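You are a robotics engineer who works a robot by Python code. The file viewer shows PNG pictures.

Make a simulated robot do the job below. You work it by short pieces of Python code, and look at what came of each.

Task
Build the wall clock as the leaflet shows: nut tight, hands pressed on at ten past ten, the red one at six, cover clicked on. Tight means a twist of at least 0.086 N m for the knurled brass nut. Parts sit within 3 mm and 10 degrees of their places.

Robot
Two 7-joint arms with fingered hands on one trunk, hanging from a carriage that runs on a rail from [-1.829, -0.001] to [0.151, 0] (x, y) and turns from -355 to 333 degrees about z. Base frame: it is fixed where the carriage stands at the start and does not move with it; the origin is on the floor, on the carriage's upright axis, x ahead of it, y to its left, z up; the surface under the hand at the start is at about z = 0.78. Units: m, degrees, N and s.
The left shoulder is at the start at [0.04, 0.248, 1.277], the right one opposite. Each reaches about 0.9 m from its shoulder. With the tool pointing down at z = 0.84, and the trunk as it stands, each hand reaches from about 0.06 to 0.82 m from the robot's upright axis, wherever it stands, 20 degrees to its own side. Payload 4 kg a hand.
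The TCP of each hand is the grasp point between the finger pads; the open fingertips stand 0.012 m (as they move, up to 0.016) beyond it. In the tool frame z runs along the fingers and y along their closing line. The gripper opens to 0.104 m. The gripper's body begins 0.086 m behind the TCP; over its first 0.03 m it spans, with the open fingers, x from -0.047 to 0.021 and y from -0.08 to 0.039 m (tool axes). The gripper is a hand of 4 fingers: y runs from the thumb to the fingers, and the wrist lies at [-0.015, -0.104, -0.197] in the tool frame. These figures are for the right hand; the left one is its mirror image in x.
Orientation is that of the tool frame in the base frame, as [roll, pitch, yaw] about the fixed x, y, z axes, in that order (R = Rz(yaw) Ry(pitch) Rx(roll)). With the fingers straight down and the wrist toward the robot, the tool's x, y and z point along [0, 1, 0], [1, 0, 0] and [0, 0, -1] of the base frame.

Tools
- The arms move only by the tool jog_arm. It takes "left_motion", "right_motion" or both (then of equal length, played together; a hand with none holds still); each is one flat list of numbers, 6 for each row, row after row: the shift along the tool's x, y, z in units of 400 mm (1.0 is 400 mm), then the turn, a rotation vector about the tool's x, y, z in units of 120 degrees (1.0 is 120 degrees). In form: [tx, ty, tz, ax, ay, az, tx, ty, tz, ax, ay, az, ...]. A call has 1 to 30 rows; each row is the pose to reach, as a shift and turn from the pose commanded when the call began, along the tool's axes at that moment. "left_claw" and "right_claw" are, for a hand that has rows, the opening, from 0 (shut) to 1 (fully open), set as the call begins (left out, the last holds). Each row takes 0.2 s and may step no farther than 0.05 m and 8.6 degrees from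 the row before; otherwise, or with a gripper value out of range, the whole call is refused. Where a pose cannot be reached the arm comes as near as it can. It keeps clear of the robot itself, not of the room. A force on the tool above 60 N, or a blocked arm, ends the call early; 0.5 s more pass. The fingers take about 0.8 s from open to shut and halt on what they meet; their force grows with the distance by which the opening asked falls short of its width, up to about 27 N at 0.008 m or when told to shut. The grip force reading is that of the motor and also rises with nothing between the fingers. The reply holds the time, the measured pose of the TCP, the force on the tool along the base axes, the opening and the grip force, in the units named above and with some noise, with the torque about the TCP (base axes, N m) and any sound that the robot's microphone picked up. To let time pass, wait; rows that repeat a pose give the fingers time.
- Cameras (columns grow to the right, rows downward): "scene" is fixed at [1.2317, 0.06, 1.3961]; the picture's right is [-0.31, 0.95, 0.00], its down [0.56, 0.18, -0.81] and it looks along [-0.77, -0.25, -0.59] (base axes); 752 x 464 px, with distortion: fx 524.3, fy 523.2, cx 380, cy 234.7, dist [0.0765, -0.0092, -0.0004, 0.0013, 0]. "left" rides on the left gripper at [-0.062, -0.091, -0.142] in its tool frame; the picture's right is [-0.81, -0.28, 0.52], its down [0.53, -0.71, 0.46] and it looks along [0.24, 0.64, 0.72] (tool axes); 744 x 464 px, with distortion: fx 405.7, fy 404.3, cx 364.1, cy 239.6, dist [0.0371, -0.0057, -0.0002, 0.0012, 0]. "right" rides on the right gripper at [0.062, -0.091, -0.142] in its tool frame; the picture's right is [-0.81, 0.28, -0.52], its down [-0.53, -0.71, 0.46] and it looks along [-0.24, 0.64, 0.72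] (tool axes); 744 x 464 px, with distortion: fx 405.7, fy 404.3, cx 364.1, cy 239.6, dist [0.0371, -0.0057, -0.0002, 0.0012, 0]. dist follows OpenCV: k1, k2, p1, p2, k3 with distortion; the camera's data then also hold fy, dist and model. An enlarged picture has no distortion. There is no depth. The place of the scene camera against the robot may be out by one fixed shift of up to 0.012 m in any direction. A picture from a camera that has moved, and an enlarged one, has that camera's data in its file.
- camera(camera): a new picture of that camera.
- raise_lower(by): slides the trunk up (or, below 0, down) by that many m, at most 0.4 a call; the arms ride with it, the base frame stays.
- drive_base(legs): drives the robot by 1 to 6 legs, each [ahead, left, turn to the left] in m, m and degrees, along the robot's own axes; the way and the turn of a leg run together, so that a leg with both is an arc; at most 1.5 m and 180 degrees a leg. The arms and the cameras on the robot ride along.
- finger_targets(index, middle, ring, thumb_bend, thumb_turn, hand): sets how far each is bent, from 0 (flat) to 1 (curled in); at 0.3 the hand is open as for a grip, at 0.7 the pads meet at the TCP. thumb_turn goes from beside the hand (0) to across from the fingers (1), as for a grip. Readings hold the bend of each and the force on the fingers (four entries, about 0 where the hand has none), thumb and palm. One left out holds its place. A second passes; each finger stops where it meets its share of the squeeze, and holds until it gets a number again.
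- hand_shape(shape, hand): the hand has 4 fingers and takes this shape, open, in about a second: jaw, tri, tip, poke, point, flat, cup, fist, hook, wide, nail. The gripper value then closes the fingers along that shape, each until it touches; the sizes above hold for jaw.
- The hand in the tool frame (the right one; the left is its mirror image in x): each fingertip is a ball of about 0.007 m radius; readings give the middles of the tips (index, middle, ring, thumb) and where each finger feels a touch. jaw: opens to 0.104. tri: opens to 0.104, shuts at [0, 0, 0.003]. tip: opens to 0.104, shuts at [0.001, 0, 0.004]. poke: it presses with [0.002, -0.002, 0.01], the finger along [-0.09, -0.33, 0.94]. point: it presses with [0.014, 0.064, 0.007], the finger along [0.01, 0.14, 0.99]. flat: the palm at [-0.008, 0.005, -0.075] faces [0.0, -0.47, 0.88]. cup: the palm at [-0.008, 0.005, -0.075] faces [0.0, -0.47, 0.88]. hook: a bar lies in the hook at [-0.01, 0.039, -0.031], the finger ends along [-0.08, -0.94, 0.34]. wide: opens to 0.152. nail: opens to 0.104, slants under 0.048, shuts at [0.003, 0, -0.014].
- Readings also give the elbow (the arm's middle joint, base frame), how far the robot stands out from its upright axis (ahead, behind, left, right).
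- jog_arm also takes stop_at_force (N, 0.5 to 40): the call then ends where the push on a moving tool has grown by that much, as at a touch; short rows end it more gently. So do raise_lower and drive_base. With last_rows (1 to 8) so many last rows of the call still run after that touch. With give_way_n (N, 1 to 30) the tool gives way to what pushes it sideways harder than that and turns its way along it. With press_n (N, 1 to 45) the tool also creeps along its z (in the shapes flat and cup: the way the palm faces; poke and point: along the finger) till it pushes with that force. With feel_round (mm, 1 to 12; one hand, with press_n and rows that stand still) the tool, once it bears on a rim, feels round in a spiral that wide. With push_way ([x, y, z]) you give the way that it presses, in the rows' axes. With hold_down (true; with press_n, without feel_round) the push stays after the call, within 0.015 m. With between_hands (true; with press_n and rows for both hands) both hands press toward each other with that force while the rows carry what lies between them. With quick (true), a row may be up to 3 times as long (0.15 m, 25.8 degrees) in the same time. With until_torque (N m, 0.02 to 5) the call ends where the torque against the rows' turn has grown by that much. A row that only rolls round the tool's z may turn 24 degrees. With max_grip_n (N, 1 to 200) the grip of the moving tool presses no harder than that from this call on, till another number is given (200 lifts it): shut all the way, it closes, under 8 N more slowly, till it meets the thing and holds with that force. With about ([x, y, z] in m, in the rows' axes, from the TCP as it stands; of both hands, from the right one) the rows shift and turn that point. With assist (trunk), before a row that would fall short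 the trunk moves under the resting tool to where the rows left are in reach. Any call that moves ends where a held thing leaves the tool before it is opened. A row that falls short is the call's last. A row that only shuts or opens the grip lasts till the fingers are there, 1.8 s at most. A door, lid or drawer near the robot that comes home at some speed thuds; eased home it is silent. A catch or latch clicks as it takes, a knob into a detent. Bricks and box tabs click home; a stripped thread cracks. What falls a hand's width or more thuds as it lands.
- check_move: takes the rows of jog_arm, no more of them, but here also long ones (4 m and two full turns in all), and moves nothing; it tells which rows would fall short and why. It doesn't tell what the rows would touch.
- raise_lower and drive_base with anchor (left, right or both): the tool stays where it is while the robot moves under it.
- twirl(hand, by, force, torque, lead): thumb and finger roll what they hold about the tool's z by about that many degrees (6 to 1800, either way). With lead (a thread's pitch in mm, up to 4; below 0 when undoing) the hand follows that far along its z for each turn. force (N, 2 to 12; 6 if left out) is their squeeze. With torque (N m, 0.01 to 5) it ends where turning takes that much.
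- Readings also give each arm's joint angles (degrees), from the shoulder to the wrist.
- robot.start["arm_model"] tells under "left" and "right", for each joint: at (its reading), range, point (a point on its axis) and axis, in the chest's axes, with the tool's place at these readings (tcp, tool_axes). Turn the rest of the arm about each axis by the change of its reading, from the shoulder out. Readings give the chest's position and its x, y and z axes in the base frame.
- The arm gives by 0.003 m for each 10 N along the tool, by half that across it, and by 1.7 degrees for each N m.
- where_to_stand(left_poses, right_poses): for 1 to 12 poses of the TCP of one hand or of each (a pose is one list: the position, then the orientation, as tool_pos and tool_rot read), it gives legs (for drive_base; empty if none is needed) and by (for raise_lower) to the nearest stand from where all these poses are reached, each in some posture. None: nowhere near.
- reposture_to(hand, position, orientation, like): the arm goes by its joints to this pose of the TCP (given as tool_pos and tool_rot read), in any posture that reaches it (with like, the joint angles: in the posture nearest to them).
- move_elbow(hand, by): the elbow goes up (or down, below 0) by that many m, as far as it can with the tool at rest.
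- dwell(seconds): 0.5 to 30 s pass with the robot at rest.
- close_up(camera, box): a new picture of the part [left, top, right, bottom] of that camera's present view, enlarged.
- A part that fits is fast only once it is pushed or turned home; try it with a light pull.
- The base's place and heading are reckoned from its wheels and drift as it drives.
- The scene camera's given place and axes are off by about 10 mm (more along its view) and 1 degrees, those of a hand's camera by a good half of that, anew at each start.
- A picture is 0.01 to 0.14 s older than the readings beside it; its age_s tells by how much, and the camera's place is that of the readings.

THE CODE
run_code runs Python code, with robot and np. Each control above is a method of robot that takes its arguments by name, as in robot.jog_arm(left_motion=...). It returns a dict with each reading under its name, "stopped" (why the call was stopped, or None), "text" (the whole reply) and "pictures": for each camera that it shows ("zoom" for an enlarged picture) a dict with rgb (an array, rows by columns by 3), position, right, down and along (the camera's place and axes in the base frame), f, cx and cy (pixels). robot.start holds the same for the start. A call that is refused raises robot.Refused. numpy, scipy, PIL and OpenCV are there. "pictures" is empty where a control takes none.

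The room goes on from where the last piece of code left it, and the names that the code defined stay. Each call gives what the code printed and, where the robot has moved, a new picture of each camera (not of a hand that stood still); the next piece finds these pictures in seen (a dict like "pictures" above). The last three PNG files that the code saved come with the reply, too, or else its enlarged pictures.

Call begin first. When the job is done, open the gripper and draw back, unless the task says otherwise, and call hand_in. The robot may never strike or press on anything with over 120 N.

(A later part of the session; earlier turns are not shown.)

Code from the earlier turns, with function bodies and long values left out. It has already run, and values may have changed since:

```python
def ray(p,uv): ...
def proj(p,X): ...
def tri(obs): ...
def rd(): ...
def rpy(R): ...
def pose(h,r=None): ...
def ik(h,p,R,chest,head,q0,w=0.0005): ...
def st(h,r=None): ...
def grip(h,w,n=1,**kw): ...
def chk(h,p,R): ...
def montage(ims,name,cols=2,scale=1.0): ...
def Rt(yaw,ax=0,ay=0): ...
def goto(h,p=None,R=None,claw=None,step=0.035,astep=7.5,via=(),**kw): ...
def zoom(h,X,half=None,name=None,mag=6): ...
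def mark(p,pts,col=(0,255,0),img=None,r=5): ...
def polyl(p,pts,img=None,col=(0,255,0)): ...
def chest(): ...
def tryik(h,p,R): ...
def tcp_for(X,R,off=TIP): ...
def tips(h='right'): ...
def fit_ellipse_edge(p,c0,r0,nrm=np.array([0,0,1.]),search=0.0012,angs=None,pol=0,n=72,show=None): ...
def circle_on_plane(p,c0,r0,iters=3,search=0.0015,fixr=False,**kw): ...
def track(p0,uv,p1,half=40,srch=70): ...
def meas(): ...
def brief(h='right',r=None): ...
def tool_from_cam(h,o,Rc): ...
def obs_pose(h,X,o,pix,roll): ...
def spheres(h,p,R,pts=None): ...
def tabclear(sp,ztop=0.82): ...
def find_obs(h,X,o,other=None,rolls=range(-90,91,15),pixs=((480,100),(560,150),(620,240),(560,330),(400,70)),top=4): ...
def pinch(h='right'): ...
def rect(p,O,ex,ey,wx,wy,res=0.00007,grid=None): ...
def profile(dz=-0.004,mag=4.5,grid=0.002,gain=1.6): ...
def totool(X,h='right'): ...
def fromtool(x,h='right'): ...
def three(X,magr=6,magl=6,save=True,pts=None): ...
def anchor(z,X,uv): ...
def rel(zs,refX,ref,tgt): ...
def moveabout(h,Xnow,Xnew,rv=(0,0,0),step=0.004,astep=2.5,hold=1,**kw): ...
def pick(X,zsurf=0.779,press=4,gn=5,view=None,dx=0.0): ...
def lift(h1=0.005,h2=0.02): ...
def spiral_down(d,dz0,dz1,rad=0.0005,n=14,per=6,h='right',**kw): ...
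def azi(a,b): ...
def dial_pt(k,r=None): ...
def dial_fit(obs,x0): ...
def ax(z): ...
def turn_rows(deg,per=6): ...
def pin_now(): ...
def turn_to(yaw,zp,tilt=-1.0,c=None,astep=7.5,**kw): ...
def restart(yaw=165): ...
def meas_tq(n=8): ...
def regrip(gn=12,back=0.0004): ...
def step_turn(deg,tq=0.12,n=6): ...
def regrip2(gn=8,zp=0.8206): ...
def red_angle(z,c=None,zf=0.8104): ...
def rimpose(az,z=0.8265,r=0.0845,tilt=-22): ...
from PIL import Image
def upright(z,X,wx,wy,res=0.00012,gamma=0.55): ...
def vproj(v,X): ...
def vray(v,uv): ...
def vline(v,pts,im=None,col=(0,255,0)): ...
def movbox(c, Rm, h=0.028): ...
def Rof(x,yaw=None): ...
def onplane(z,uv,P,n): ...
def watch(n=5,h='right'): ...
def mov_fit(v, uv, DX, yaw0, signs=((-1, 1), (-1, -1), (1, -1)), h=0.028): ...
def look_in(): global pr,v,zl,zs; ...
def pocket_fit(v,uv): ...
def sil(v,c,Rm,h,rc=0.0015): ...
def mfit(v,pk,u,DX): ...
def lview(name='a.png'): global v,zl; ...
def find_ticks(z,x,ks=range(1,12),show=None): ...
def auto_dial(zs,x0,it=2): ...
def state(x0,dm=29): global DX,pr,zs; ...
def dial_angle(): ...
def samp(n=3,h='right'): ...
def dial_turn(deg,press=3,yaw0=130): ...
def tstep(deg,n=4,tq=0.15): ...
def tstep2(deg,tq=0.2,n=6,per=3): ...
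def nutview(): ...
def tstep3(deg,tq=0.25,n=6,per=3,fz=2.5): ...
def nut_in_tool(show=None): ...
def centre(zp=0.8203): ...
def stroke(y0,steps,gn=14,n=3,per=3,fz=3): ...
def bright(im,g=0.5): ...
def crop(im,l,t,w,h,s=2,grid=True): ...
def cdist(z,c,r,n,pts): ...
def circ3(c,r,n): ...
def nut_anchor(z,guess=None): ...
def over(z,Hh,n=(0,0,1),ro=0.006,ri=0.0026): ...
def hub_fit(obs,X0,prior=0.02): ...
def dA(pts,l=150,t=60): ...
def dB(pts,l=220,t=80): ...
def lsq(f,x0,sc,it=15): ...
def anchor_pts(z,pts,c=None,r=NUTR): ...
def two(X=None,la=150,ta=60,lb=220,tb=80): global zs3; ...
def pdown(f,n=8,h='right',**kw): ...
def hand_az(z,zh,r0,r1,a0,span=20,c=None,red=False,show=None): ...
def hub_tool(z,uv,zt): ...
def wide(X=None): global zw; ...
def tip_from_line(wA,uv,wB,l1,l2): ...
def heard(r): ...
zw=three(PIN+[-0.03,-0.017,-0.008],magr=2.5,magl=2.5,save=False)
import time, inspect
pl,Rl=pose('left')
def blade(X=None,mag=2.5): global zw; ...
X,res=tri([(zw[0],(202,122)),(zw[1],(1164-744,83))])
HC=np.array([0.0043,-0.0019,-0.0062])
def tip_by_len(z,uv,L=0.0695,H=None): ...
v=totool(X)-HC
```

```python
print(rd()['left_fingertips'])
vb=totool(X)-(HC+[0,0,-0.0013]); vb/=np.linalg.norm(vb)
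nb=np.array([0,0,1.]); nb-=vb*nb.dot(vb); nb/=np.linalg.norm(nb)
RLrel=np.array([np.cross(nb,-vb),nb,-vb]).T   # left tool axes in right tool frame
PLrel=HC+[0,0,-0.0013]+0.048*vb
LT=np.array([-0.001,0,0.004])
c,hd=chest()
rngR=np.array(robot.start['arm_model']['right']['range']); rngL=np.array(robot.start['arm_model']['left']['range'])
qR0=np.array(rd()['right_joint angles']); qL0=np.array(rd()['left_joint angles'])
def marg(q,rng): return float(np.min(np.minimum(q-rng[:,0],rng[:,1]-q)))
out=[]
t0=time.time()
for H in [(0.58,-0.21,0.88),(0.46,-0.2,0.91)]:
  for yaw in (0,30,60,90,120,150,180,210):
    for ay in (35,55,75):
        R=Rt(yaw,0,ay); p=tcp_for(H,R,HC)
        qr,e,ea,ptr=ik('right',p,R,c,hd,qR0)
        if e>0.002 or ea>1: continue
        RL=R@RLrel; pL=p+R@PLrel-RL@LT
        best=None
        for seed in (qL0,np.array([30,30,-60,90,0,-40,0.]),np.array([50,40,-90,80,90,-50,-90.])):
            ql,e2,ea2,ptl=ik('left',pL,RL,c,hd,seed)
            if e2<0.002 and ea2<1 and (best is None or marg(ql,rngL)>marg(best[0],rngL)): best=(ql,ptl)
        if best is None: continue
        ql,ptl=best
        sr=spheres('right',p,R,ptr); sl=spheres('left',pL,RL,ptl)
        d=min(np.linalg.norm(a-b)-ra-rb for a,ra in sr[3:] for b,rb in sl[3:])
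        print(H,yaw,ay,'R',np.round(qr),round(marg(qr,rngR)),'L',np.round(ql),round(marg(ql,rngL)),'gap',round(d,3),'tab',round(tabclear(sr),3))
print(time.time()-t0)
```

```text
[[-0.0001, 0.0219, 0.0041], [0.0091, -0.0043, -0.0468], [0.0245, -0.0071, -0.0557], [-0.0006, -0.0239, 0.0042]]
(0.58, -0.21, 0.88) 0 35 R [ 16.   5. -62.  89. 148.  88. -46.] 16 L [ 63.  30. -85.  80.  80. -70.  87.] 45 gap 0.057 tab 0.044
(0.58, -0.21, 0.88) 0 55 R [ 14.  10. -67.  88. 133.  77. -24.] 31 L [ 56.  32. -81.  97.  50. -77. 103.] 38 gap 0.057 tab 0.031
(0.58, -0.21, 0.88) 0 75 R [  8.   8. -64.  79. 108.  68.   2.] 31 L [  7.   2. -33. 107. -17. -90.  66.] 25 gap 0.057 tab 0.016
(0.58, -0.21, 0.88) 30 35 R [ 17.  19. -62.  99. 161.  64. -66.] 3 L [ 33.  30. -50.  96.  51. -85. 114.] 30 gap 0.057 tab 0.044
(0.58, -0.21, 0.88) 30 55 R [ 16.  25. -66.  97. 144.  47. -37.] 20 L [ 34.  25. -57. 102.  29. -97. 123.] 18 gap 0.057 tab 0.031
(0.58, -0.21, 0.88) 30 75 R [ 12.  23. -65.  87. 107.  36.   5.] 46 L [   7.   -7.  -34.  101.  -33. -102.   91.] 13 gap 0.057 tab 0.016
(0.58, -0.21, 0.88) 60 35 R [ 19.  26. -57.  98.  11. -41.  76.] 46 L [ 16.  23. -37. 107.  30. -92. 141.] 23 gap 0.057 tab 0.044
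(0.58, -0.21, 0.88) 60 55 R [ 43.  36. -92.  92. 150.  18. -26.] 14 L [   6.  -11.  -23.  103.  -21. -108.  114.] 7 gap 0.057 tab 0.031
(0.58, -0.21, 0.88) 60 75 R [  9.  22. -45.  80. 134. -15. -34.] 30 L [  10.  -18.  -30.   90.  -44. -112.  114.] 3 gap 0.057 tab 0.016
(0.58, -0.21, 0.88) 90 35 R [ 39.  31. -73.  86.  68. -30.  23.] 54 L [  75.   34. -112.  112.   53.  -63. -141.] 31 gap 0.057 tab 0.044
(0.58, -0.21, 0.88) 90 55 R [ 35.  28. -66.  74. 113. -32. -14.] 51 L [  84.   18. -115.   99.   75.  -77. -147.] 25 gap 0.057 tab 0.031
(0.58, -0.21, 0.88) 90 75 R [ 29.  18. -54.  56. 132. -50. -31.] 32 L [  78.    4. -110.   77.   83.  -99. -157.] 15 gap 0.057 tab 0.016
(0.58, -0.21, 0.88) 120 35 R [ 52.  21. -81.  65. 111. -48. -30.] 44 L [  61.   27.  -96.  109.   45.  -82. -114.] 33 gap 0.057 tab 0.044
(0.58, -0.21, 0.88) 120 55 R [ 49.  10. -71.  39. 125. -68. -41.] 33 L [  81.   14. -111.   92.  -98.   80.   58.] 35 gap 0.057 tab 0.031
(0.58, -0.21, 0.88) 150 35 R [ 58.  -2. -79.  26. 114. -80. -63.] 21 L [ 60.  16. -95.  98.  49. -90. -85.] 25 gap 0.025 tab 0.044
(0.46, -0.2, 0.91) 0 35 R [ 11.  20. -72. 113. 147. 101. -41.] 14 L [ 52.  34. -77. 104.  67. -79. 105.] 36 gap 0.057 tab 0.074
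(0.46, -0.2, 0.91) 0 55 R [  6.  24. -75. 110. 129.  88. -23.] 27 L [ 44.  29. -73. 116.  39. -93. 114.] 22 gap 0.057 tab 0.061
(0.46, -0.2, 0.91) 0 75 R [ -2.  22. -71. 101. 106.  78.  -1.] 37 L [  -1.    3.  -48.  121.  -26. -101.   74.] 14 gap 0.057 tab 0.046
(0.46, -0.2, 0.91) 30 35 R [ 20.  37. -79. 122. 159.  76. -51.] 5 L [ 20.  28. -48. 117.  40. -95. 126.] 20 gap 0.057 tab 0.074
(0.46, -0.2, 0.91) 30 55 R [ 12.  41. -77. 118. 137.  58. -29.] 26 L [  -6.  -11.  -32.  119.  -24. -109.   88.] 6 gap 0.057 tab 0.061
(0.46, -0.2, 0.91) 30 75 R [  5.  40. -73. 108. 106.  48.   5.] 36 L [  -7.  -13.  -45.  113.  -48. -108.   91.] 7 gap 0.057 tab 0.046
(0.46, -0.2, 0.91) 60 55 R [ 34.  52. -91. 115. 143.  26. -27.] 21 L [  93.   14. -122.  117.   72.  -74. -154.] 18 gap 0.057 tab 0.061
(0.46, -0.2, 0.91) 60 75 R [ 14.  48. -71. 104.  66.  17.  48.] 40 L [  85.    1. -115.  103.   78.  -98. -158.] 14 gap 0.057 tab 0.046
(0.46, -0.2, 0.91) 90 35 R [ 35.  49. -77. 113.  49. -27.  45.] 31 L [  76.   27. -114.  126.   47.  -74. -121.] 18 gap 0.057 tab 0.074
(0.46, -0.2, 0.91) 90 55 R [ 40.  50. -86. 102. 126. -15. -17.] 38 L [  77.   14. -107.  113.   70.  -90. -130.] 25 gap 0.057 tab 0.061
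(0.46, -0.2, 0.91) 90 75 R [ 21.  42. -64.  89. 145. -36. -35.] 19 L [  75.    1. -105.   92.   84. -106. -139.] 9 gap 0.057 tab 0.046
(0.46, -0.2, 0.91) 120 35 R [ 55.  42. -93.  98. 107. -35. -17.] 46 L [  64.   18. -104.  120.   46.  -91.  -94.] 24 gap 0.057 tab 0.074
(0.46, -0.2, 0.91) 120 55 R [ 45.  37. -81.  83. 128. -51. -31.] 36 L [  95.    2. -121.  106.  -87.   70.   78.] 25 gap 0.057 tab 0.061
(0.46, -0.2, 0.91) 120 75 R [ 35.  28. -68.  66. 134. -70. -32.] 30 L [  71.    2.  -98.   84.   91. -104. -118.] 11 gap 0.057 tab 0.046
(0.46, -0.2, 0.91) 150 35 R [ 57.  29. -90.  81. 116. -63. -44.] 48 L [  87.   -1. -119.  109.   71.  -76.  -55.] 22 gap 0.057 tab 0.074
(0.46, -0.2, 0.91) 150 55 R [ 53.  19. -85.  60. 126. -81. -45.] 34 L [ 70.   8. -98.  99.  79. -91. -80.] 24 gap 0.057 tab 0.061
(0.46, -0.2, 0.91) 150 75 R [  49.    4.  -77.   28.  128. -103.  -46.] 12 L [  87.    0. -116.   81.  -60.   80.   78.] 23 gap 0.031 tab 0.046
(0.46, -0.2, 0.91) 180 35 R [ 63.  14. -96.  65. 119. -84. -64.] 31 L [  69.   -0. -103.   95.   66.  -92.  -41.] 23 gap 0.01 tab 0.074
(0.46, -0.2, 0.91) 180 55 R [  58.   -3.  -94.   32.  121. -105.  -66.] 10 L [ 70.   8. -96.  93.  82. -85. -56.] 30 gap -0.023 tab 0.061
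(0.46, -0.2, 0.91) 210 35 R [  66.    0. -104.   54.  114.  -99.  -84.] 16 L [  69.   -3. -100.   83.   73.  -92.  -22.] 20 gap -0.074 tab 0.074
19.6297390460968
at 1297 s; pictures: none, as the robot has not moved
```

```python
RLrel=np.array([np.cross(-nb,-vb),-nb,-vb]).T
for H in [(0.585,-0.225,0.86)]:
  for yaw in (60,90,120,140):
    for ay in (25,40,55):
        R=Rt(yaw,0,ay); p=tcp_for(H,R,HC)
        qr,e,ea,ptr=ik('right',p,R,c,hd,qR0)
        if e>0.002 or ea>1: print('no right',yaw,ay); continue
        RL=R@RLrel; pL=p+R@PLrel-RL@LT
        ql,e2,ea2,ptl=ik('left',pL,RL,c,hd,qL0)
        sr=spheres('right',p,R,ptr); sl=spheres('left',pL,RL,ptl)
        d=min(np.linalg.norm(a-b)-ra-rb for a,ra in sr[3:] for b,rb in sl[3:])
        print(yaw,ay,'R',np.round(qr),round(marg(qr,rngR)),'L',np.round(ql),round(marg(ql,rngL)),round(e2,3),'gap',round(d,3),'tab',round(tabclear(sr),3),round(tabclear(sl),3))
def Rlay(baz,el):
    b=np.array([np.cos(np.radians(baz))*np.cos(np.radians(el)),np.sin(np.radians(baz))*np.cos(np.radians(el)),np.sin(np.radians(el))])
    up=np.array([0,0,1.]); up=up-b*up.dot(b); up/=np.linalg.norm(up)
    return np.array([np.cross(-up,-b),-up,-b]).T,b
for baz in (-30,0,30,60,90,120,150):
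    RL,b=Rlay(baz,45); pL=np.array([0.585,-0.215,0.784])+0.048*b-RL@LT
    for seed in (qL0,np.array([63,30,-85,80,80,-70,87.]),np.array([75,34,-112,112,53,-63,-141.])):
        ql,e2,ea2,ptl=ik('left',pL,RL,c,hd,seed); print('lay',baz,np.round(ql),round(marg(ql,rngL)),round(e2,3),round(ea2,1))
```

```text
60 25 R [ 30.  27. -69.  95.   9. -48.  83.] 49 L [  72.   30. -144.   79. -109.  -67.  169.] 3 0.018 gap 0.076 tab 0.029 0.035
60 40 R [  77.   22. -133.   92.  161.   34.   -7.] 3 L [  81.   32. -144.   89. -108.  -48.  169.] 3 0.011 gap 0.076 tab 0.021 0.059
60 55 R [ 40.  34. -88.  87. 144.  13. -23.] 20 L [ 47.  45. -82.  90. -43.  27.  79.] 54 0.0 gap 0.076 tab 0.011 0.08
90 25 R [ 41.  29. -74.  86.  53. -33.  32.] 52 L [  44.   44. -105.   89. -110.  -49.  158.] 14 0.0 gap 0.076 tab 0.029 0.035
90 40 R [ 44.  30. -80.  78.  94. -23.   5.] 53 L [  56.   46. -112.  101.  -86.  -35.  138.] 34 0.0 gap 0.076 tab 0.021 0.059
90 55 R [ 35.  26. -67.  67. 120. -34. -22.] 44 L [  62.   46. -110.  107.  -41.  -23.   97.] 37 0.0 gap 0.076 tab 0.011 0.08
120 25 R [ 55.  23. -88.  68. 106. -40. -28.] 46 L [  36.   34. -104.   95.  -76.  -71.  120.] 43 0.0 gap 0.076 tab 0.029 0.035
120 40 R [ 50.  16. -77.  51. 117. -55. -39.] 39 L [  40.   37. -101.  106.  -54.  -63.  103.] 38 0.0 gap 0.076 tab 0.021 0.059
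120 55 R [ 51.   0. -67.  18. 123. -75. -51.] 16 L [ 46.  37. -97. 111. -28. -61.  84.] 33 0.0 gap 0.076 tab 0.011 0.08
140 25 R [ 56.  13. -83.  51. 112. -59. -52.] 36 L [ 29.  22. -98.  89. -67. -89. 109.] 26 0.0 gap 0.076 tab 0.029 0.032
no right 140 40
no right 140 55
lay -30 [ 54.  -1. -70.  35.  58. -78.  34.] 22 0.0 0.0
lay -30 [ 61.   0. -91.  35.  78. -72.  36.] 23 0.0 0.0
lay -30 [  76.   -8. -144.   35.  -45.   57. -149.] 3 0.0 0.0
lay 0 [ 45.   9. -58.  53.  49. -82.  64.] 32 0.0 0.0
lay 0 [ 59.  14. -90.  53.  78. -69.  71.] 37 0.0 0.0
lay 0 [  82.    2. -144.   53.  -47.   47. -117.] 3 0.0 0.0
lay 30 [ 34.  16. -50.  70.  44. -83.  95.] 32 0.0 0.0
lay 30 [ 56.  25. -89.  70.  73. -66. 107.] 48 0.0 0.0
lay 30 [  85.   20. -144.   91.   33.  -20. -169.] 3 0.023 25.8
lay 60 [ 21.  17. -41.  84.  33. -85. 125.] 30 0.0 0.0
lay 60 [ 50.  31. -85.  84.  62. -65. 144.] 28 0.0 0.0
lay 60 [  89.   16. -144.   93.   65.  -28. -169.] 3 0.013 10.7
lay 90 [  8.   8. -29.  93.  15. -89. 149.] 23 0.0 0.0
lay 90 [ 24.  25. -55.  93.  36. -79. 169.] 3 0.0 0.0
lay 90 [  74.   27. -121.   93.   67.  -46. -163.] 9 0.0 0.0
lay 120 [  67.   25. -113.   95. -125.   57.   55.] 34 0.0 0.0
lay 120 [  86.   16. -144.   82.  136.  -22.  169.] 3 0.027 23.7
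lay 120 [  64.   26. -110.   95.   54.  -58. -127.] 37 0.0 0.0
lay 150 [  83.    6. -135.   90. -111.   45.   99.] 12 0.0 0.0
lay 150 [  81.   20. -144.   92.  161.    7.  169.] 3 0.027 33.9
lay 150 [  60.   19. -106.   90.   51.  -66.  -95.] 41 0.0 0.0
at 1297 s; pictures: none, as the robot has not moved
```

```python
H=np.array([0.59,-0.228,0.852]); RH=Rt(120,0,30)
r=goto('right',tcp_for(H+[0,0,0.015],Rt(135,0,10),HC),Rt(135,0,10),step=0.01,astep=3)
r=goto('right',tcp_for(H,RH,HC),RH,step=0.01,astep=3); brief(); st('right')
p,R=pose('right'); RL=R@RLrel; PLw=p+R@PLrel; bw=R@vb
pL=PLw-RL@LT
print(pL,rpy(RL))
chk('left',pL+0.06*bw,RL)
r=goto('left',pL+0.06*bw,RL,claw=0.02/0.104,step=0.025,astep=6); brief('left'); st('left')
def hv(X,mr=2.5,ml=3,ms=6):
    global zw
    zw=[zoom('right',X,mag=mr),zoom('left',X,mag=ml),zoom('scene',X,mag=ms)]
    montage([zw[0]['rgb'],zw[1]['rgb']],'c.png'); Image.fromarray(zw[2]['rgb']).save('b.png')
hv(PLw)
```

```text
t 1301.8 tool_pos:[0.5921, -0.2281, 0.8421] | tool_rot:[179.7, -30.1, 120.2] | contact_force:[0.1, 0.6, -1.0] | grip_width:0.0049 | finger_force:6.1 | finger forces:[4.5, 0.0, 0.1, 0.0, 4.6, 0.0] | touch:[[0.0045, 0.005, -0.0083], None, None, [0.0019, -0.0074, -0.0082]] | tips [0.0036, 0.0084, -0.0128] [0.0029, -0.0131, -0.0149]
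right t 1301.8 pos [0.5921, -0.2281, 0.8421] rot [179.7, -30.1, 120.2] F [0.1, 0.6, -1.0] w 0.0049 gf 6.1 ff [4.5, 0.0, 0.1, 0.0, 4.6, 0.0] q [52.1, 18.9, -82.7, 58.7, 111.7, -45.9, -35.9]
[ 0.5617 -0.1991  0.882 ] [127.0362  -6.2289  40.4539]
every row is in reach
left fingertips at the last pose, as now bent (base frame): [[0.537, -0.179, 0.933], [0.506, -0.131, 0.944], [0.513, -0.115, 0.948], [0.522, -0.156, 0.897]]
t 1303.8 tool_pos:[0.5311, -0.1667, 0.9166] | tool_rot:[127.3, -6.0, 40.7] | contact_force:[0.4, 0.1, 0.0] | grip_width:0.0182 | finger_force:0.0 | finger forces:[0.0, 0.1, 0.1, 0.1, 0.1, 0.0] | tips [0.0, 0.0178, 0.004] [-0.0003, -0.0172, 0.003]
left t 1303.8 pos [0.5311, -0.1667, 0.9166] rot [127.3, -6.0, 40.7] F [0.4, 0.1, 0.0] w 0.0182 gf 0.0 ff [0.0, 0.1, 0.1, 0.1, 0.1, 0.0] q [37.6, 40.0, -106.2, 108.4, -69.1, -72.2, 111.0]
at 1304 s; pictures: scene, right, left, c.png, b.png
```

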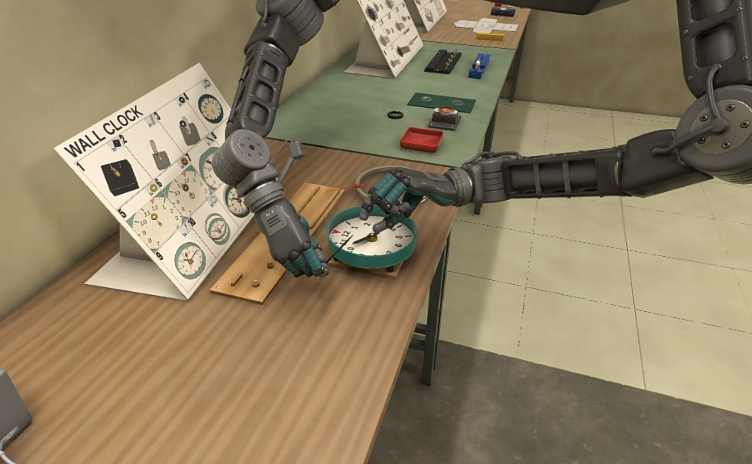

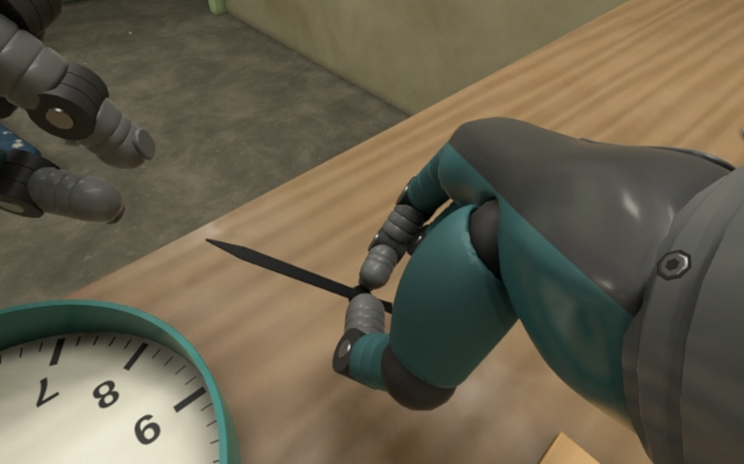

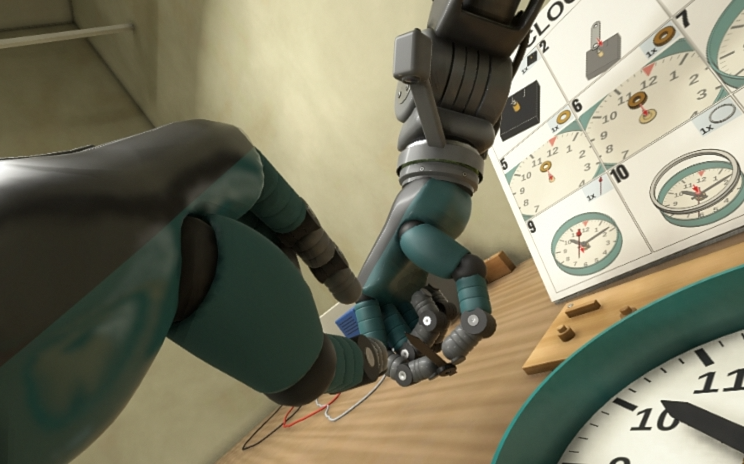

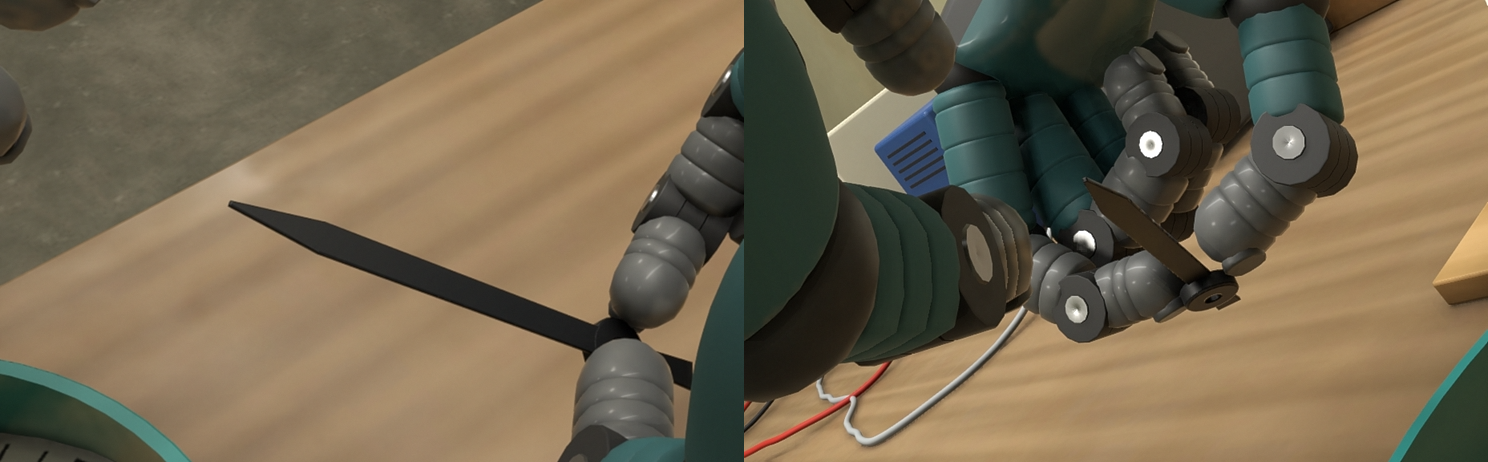

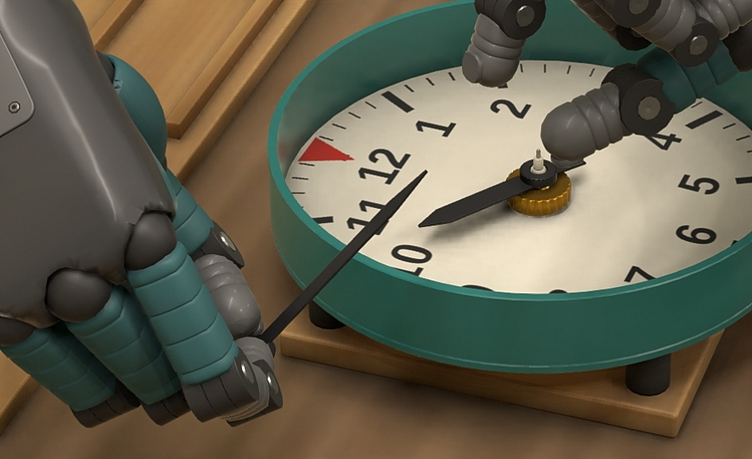

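```python
Xt,res=tri([(zw[0],(230,204)),(zw[1],(1086-744,180)),(zw[2],(427,172))]); print(Xt,res,totool(Xt),totool(Xt,'left'))
Xt2,res=tri([(zw[0],(230,204)),(zw[1],(1086-744,180))]); print(Xt2,res,totool(Xt2),totool(Xt2,'left'))
print('hub in left img',proj(zw[1],fromtool(HC+[0,0,0.0017])),'seen',(1213-744,297))
print('left tips in right cam'); 
zr=zoom('right',tips('left')[[0,3]].mean(0),mag=3); Image.fromarray(mark(zr,tips('left')[[0,3]])).save('a.png')
Image.fromarray(mark(zw[2],np.r_[tips('left')[[0,3]],[Xt2]])).save('b.png')
Image.fromarray(zoom('left',fromtool(HC),mag=6)['rgb']).save('c.png')
```

```text
[ 0.5473 -0.1936  0.8917] [0.0008158465460790503, 0.0009586823786142701, 0.0006416458829210249] [ 0.0705 -0.0211 -0.0168] [-0.0078 -0.0005  0.0393]
[ 0.5473 -0.1941  0.8921] [0.0007607532572884758, 0.000760753257288732] [ 0.0703 -0.0214 -0.0174] [-0.0081  0.0001  0.0393]
hub in left img [475.6265 302.5507] seen (469, 297)
left tips in right cam
at 1304 s; pictures: a.png, b.png, c.png
```

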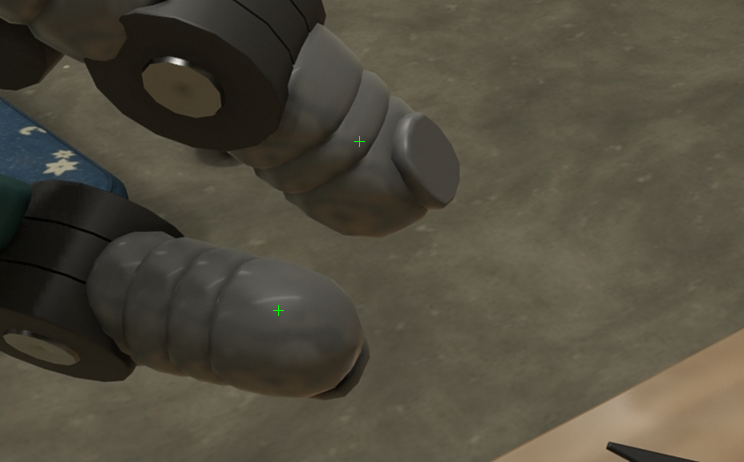

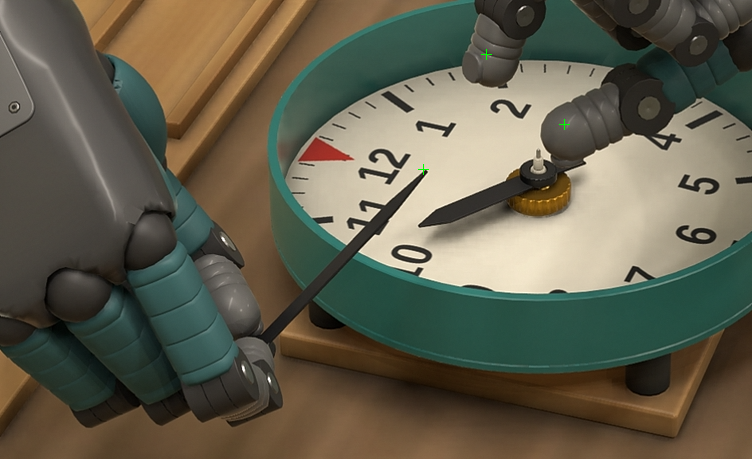

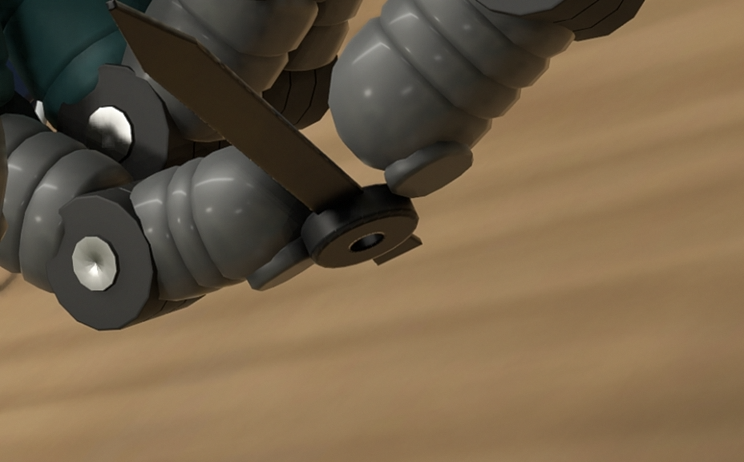

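```python
Tt,r1=tri([(zr,(290,328)),(zw[2],(567,133))]); Ti,r2=tri([(zr,(362,172)),(zw[2],(490,64))])
print(Tt-tips('left')[3],r1,Ti-tips('left')[0],r2)
Xt3,res=tri([(zw[0],(230,204)),(zw[2],(427,172))]); print(Xt3,res)
dL=((Tt-tips('left')[3])+(Ti-tips('left')[0]))/2; print('dL',dL, dL@pose('left')[1])
Hb=fromtool(HC+[0,0,-0.0013]); bw=Xt3-Hb; print(np.linalg.norm(bw)); bw/=np.linalg.norm(bw)
p,R=pose('right'); nw=R[:,2]-bw*R[:,2].dot(bw); nw/=np.linalg.norm(nw)
RL=np.array([np.cross(-nw,-bw),-nw,-bw]).T
LT=np.array([0,0,0.0035])
pL=Hb+0.047*bw-RL@LT-dL
r=goto('left',pL+0.02*bw,RL,claw=0.016/0.104,step=0.01,astep=3); brief('left')
hv(Hb+0.055*bw,3,5,6)
```

```text
[-0.      0.0007 -0.0031] [0.0002288522535582277, 0.00022885225355822713] [-0.0009  0.0008 -0.0037] [1.9296468519815443e-05, 1.9296468519788297e-05]
[ 0.547  -0.1935  0.8908] [0.0002858632072086039, 0.0002858632072087801]
dL [-0.0004  0.0007 -0.0034] [-0.0002 -0.0032  0.0014]
0.06928781989212952
t 1305.0 tool_pos:[0.5443, -0.1922, 0.8958] | tool_rot:[125.9, -8.3, 44.3] | contact_force:[0.2, 0.4, 0.7] | grip_width:0.0138 | finger_force:0.1 | finger forces:[0.1, 0.0, 0.1, 0.0, 0.1, 0.1] | tips [0.0001, 0.0144, 0.0037] [-0.0004, -0.0164, 0.0039]
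at 1305 s; pictures: scene, left, c.png, b.png
```

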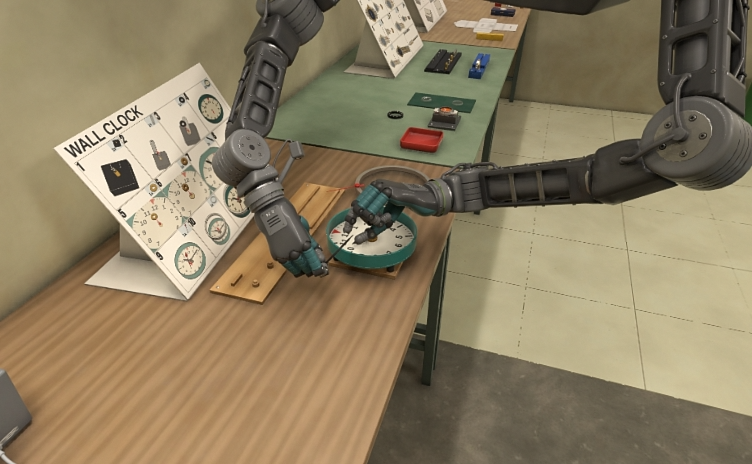

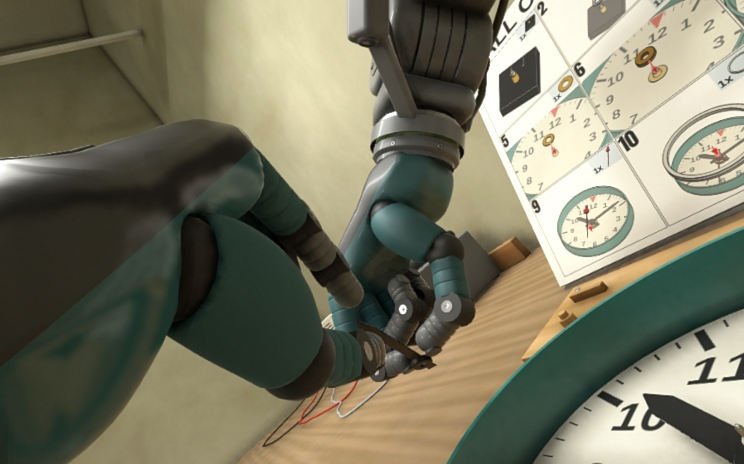

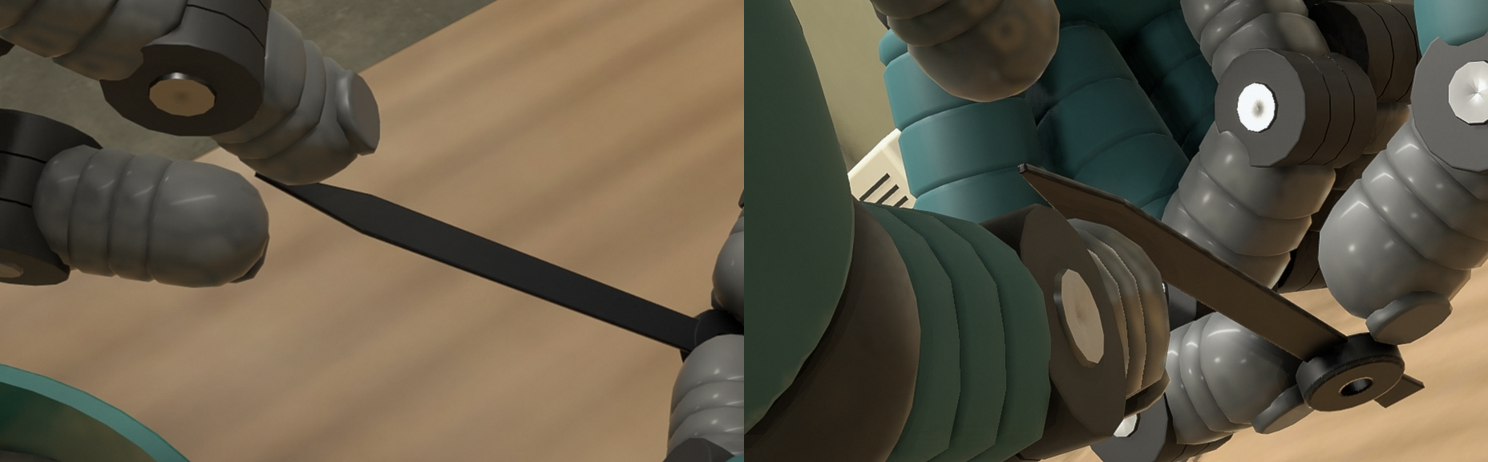

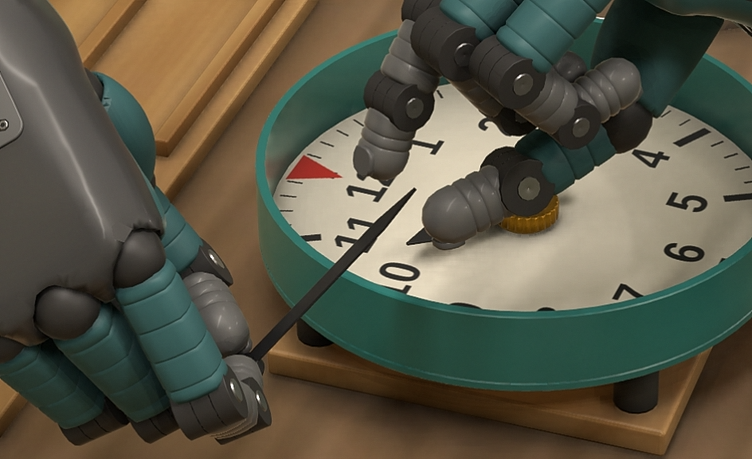

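```python
r=goto('left',pL,RL,step=0.004,astep=3); brief('left')
r=grip('left',0.007,n=3,max_grip_n=4); brief('left'); brief('right')
hv(Hb+0.04*bw,3,5,6)
```

```text
t 1306.6 tool_pos:[0.557, -0.2035, 0.8826] | tool_rot:[125.9, -8.3, 44.3] | contact_force:[0.2, 0.3, 0.6] | grip_width:0.0138 | finger_force:0.0 | finger forces:[0.1, 0.1, 0.0, 0.0, 0.1, 0.0] | tips [0.0001, 0.0144, 0.0037] [-0.0004, -0.0164, 0.0039]
t 1308.5 tool_pos:[0.5571, -0.2033, 0.8825] | tool_rot:[125.9, -8.3, 44.3] | contact_force:[0.1, -0.3, -1.1] | mean force:[-0.02, -0.05, 0.04] | grip_width:0.0096 | finger_force:4.5 | finger forces:[0.6, 0.0, 0.1, 0.0, 0.5, 0.1] | touch:[[-0.0014, 0.0011, 0.0023], None, None, [-0.0001, 0.0004, 0.0021]] | tips [-0.0006, 0.0066, 0.0021] [0.0008, -0.0065, 0.0015]
t 1308.5 tool_pos:[0.5929, -0.2279, 0.8441] | tool_rot:[179.7, -29.9, 120.3] | contact_force:[-0.1, 0.2, 0.9] | mean force:[0.05, 0.12, 0.04] | grip_width:0.0049 | finger_force:5.9 | finger forces:[4.5, 0.0, 0.0, 0.0, 4.6, 0.1] | touch:[[0.004, 0.0041, -0.0071], None, None, [0.0018, -0.0076, -0.008]] | tips [0.0036, 0.0084, -0.0128] [0.0029, -0.0131, -0.0149]
at 1309 s; pictures: scene, left, c.png, b.png
```

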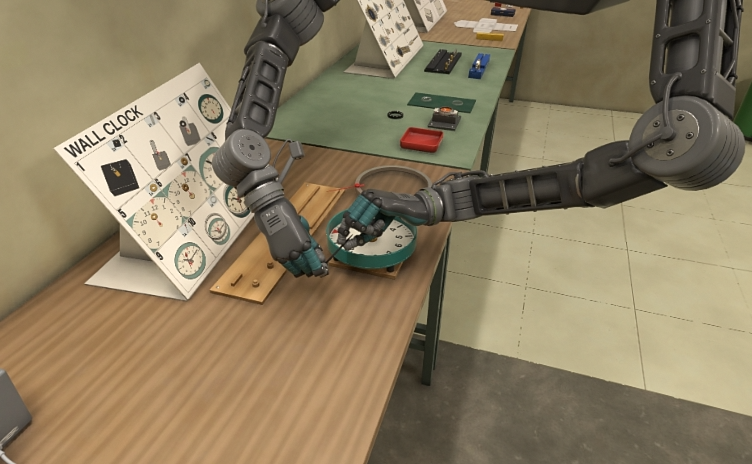

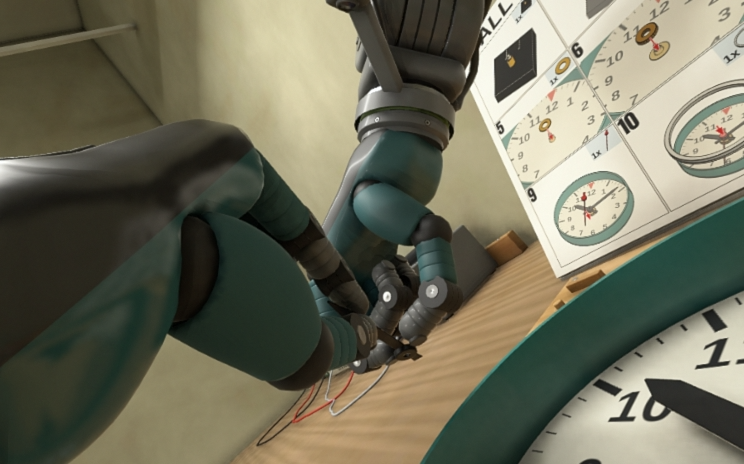

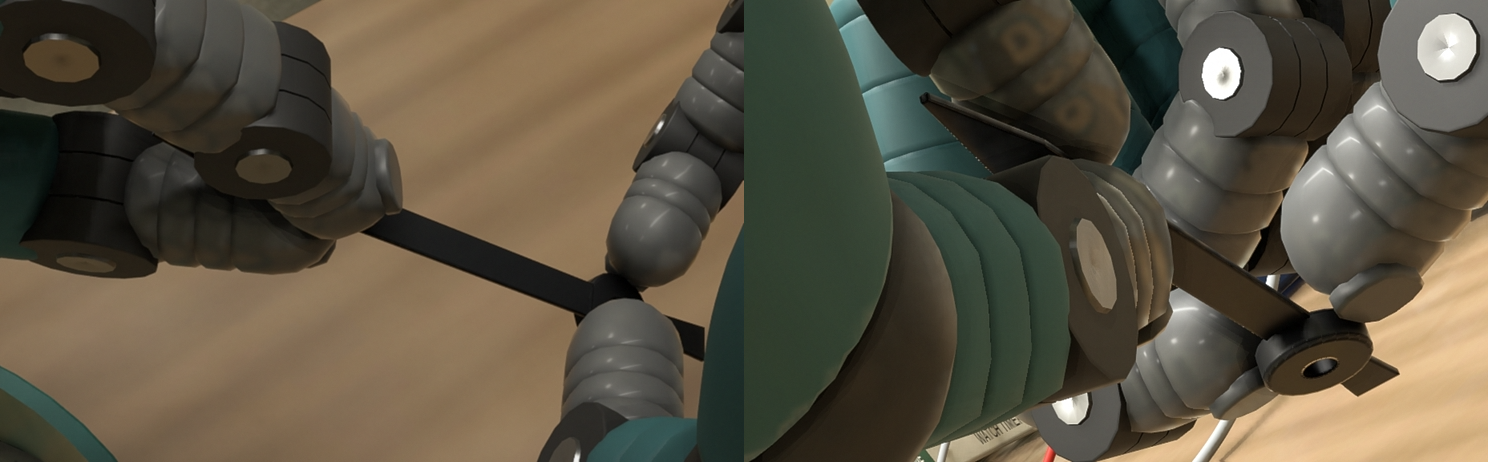

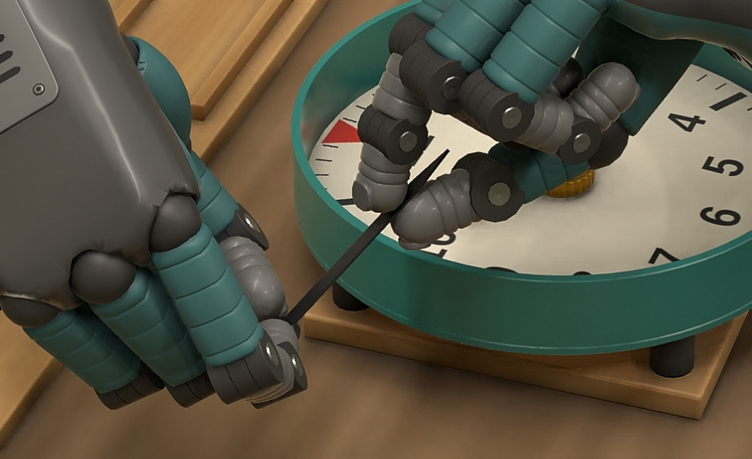

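```python
r=grip('left',0,n=4,max_grip_n=6); brief('left'); brief('right')
samp(2,'left')
hv(Hb+0.04*bw,3,5,6)
```

```text
t 1309.5 tool_pos:[0.5571, -0.2033, 0.8825] | tool_rot:[125.9, -8.3, 44.3] | contact_force:[0.4, 0.3, -0.1] | mean force:[0.07, -0.14, 0.27] | grip_width:0.0085 | finger_force:6.6 | finger forces:[2.1, 0.0, 0.0, 0.1, 2.2, 0.0] | touch:[[-0.0019, 0.0005, 0.0025], None, None, [-0.0003, 0.0002, 0.0009]] | tips [-0.0012, 0.0066, 0.0026] [-0.002, -0.0057, 0.0009]
t 1309.5 tool_pos:[0.5928, -0.2278, 0.8441] | tool_rot:[179.7, -29.9, 120.3] | contact_force:[0.4, -0.7, 0.8] | mean force:[-0.38, 0.06, -0.2] | grip_width:0.0049 | finger_force:5.8 | finger forces:[4.7, 0.1, 0.0, 0.1, 4.7, 0.0] | touch:[[0.0038, 0.0037, -0.0071], None, None, [0.0017, -0.0082, -0.008]] | tips [0.0036, 0.0084, -0.0128] [0.0029, -0.0131, -0.0149]
   1310.0 [-0.09, -0.04, 0.38] [-0.03, -0.01, -0.01] [2.0, 0.0, 0.0, 0.0, 2.1, 0.0] [[-0.0019, 0.0015, 0.002], None, None, [-0.0017, -0.0001, 0.0012]] [0.5571, -0.2033, 0.8825]
   1310.5 [-0.2, 0.22, -0.06] [-0.01, 0.0, 0.01] [2.1, 0.0, 0.0, 0.1, 2.1, 0.0] [[-0.002, 0.0014, 0.0023], None, None, [-0.0009, 0.0, 0.0008]] [0.5571, -0.2033, 0.8825]
at 1311 s; pictures: scene, c.png, b.png
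```

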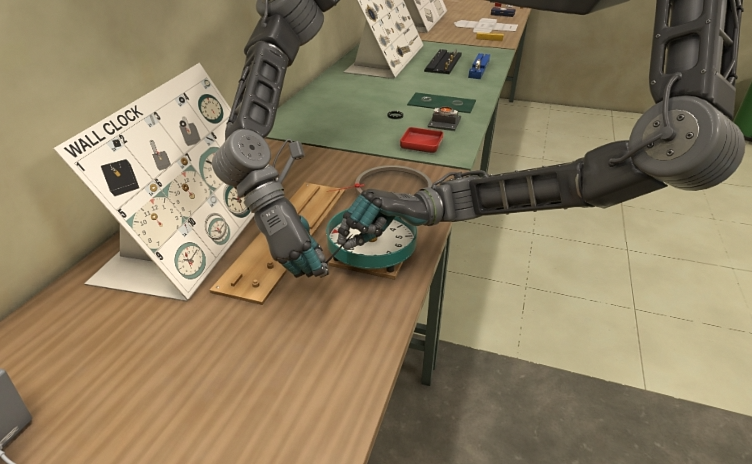

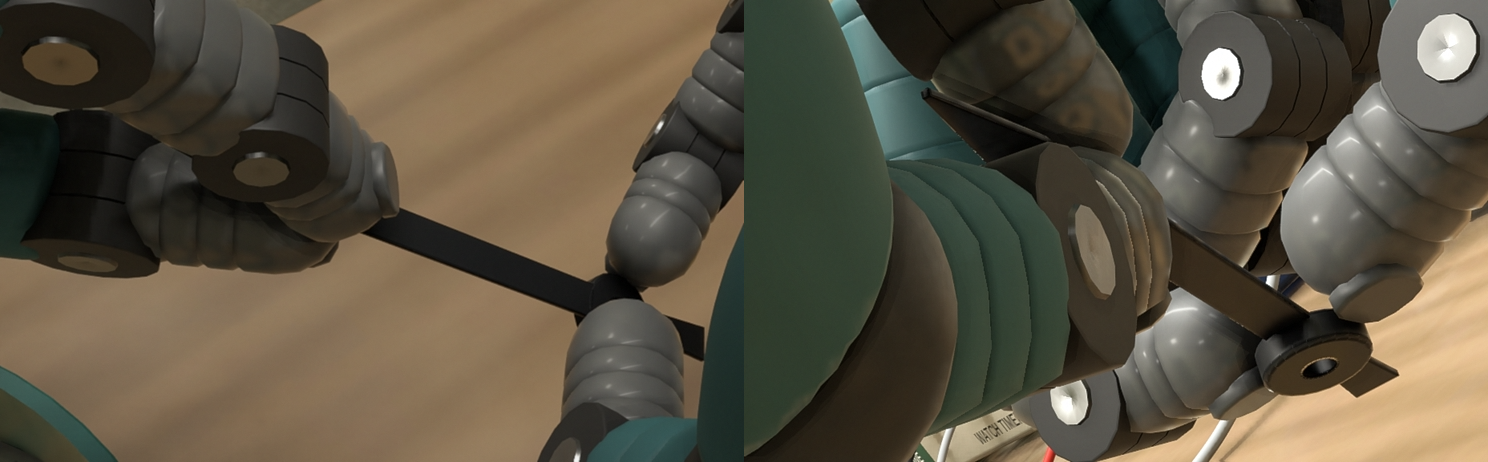

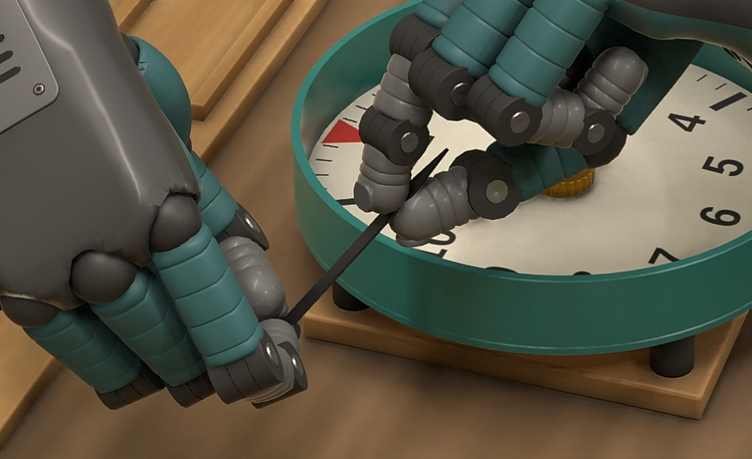

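```python
r=grip('right',0.02,n=4); brief('right'); brief('left')
hv(Hb+0.03*bw,3,5,6)
```

```text
t 1312.1 tool_pos:[0.5929, -0.2278, 0.8441] | tool_rot:[179.7, -29.9, 120.3] | contact_force:[-1.2, -0.6, 0.6] | mean force:[0.0, 0.26, 0.04] | grip_width:0.0193 | finger_force:0.0 | finger forces:[0.0, 0.0, 0.0, 0.0, 0.1, 0.1] | tips [0.0033, 0.0169, -0.0137] [0.0026, -0.018, -0.0154]
t 1312.1 tool_pos:[0.5571, -0.2033, 0.8825] | tool_rot:[125.9, -8.3, 44.3] | contact_force:[1.3, 0.2, 0.9] | mean force:[0.02, 0.06, -0.06] | grip_width:0.0085 | finger_force:6.0 | finger forces:[2.0, 0.0, 0.0, 0.0, 2.0, 0.0] | touch:[[-0.0005, 0.0011, 0.0018], None, None, [-0.0003, -0.0003, 0.0015]] | tips [-0.0012, 0.0066, 0.0026] [0.0001, -0.0057, 0.0008]
at 1312 s; pictures: scene, right, c.png, b.png
```

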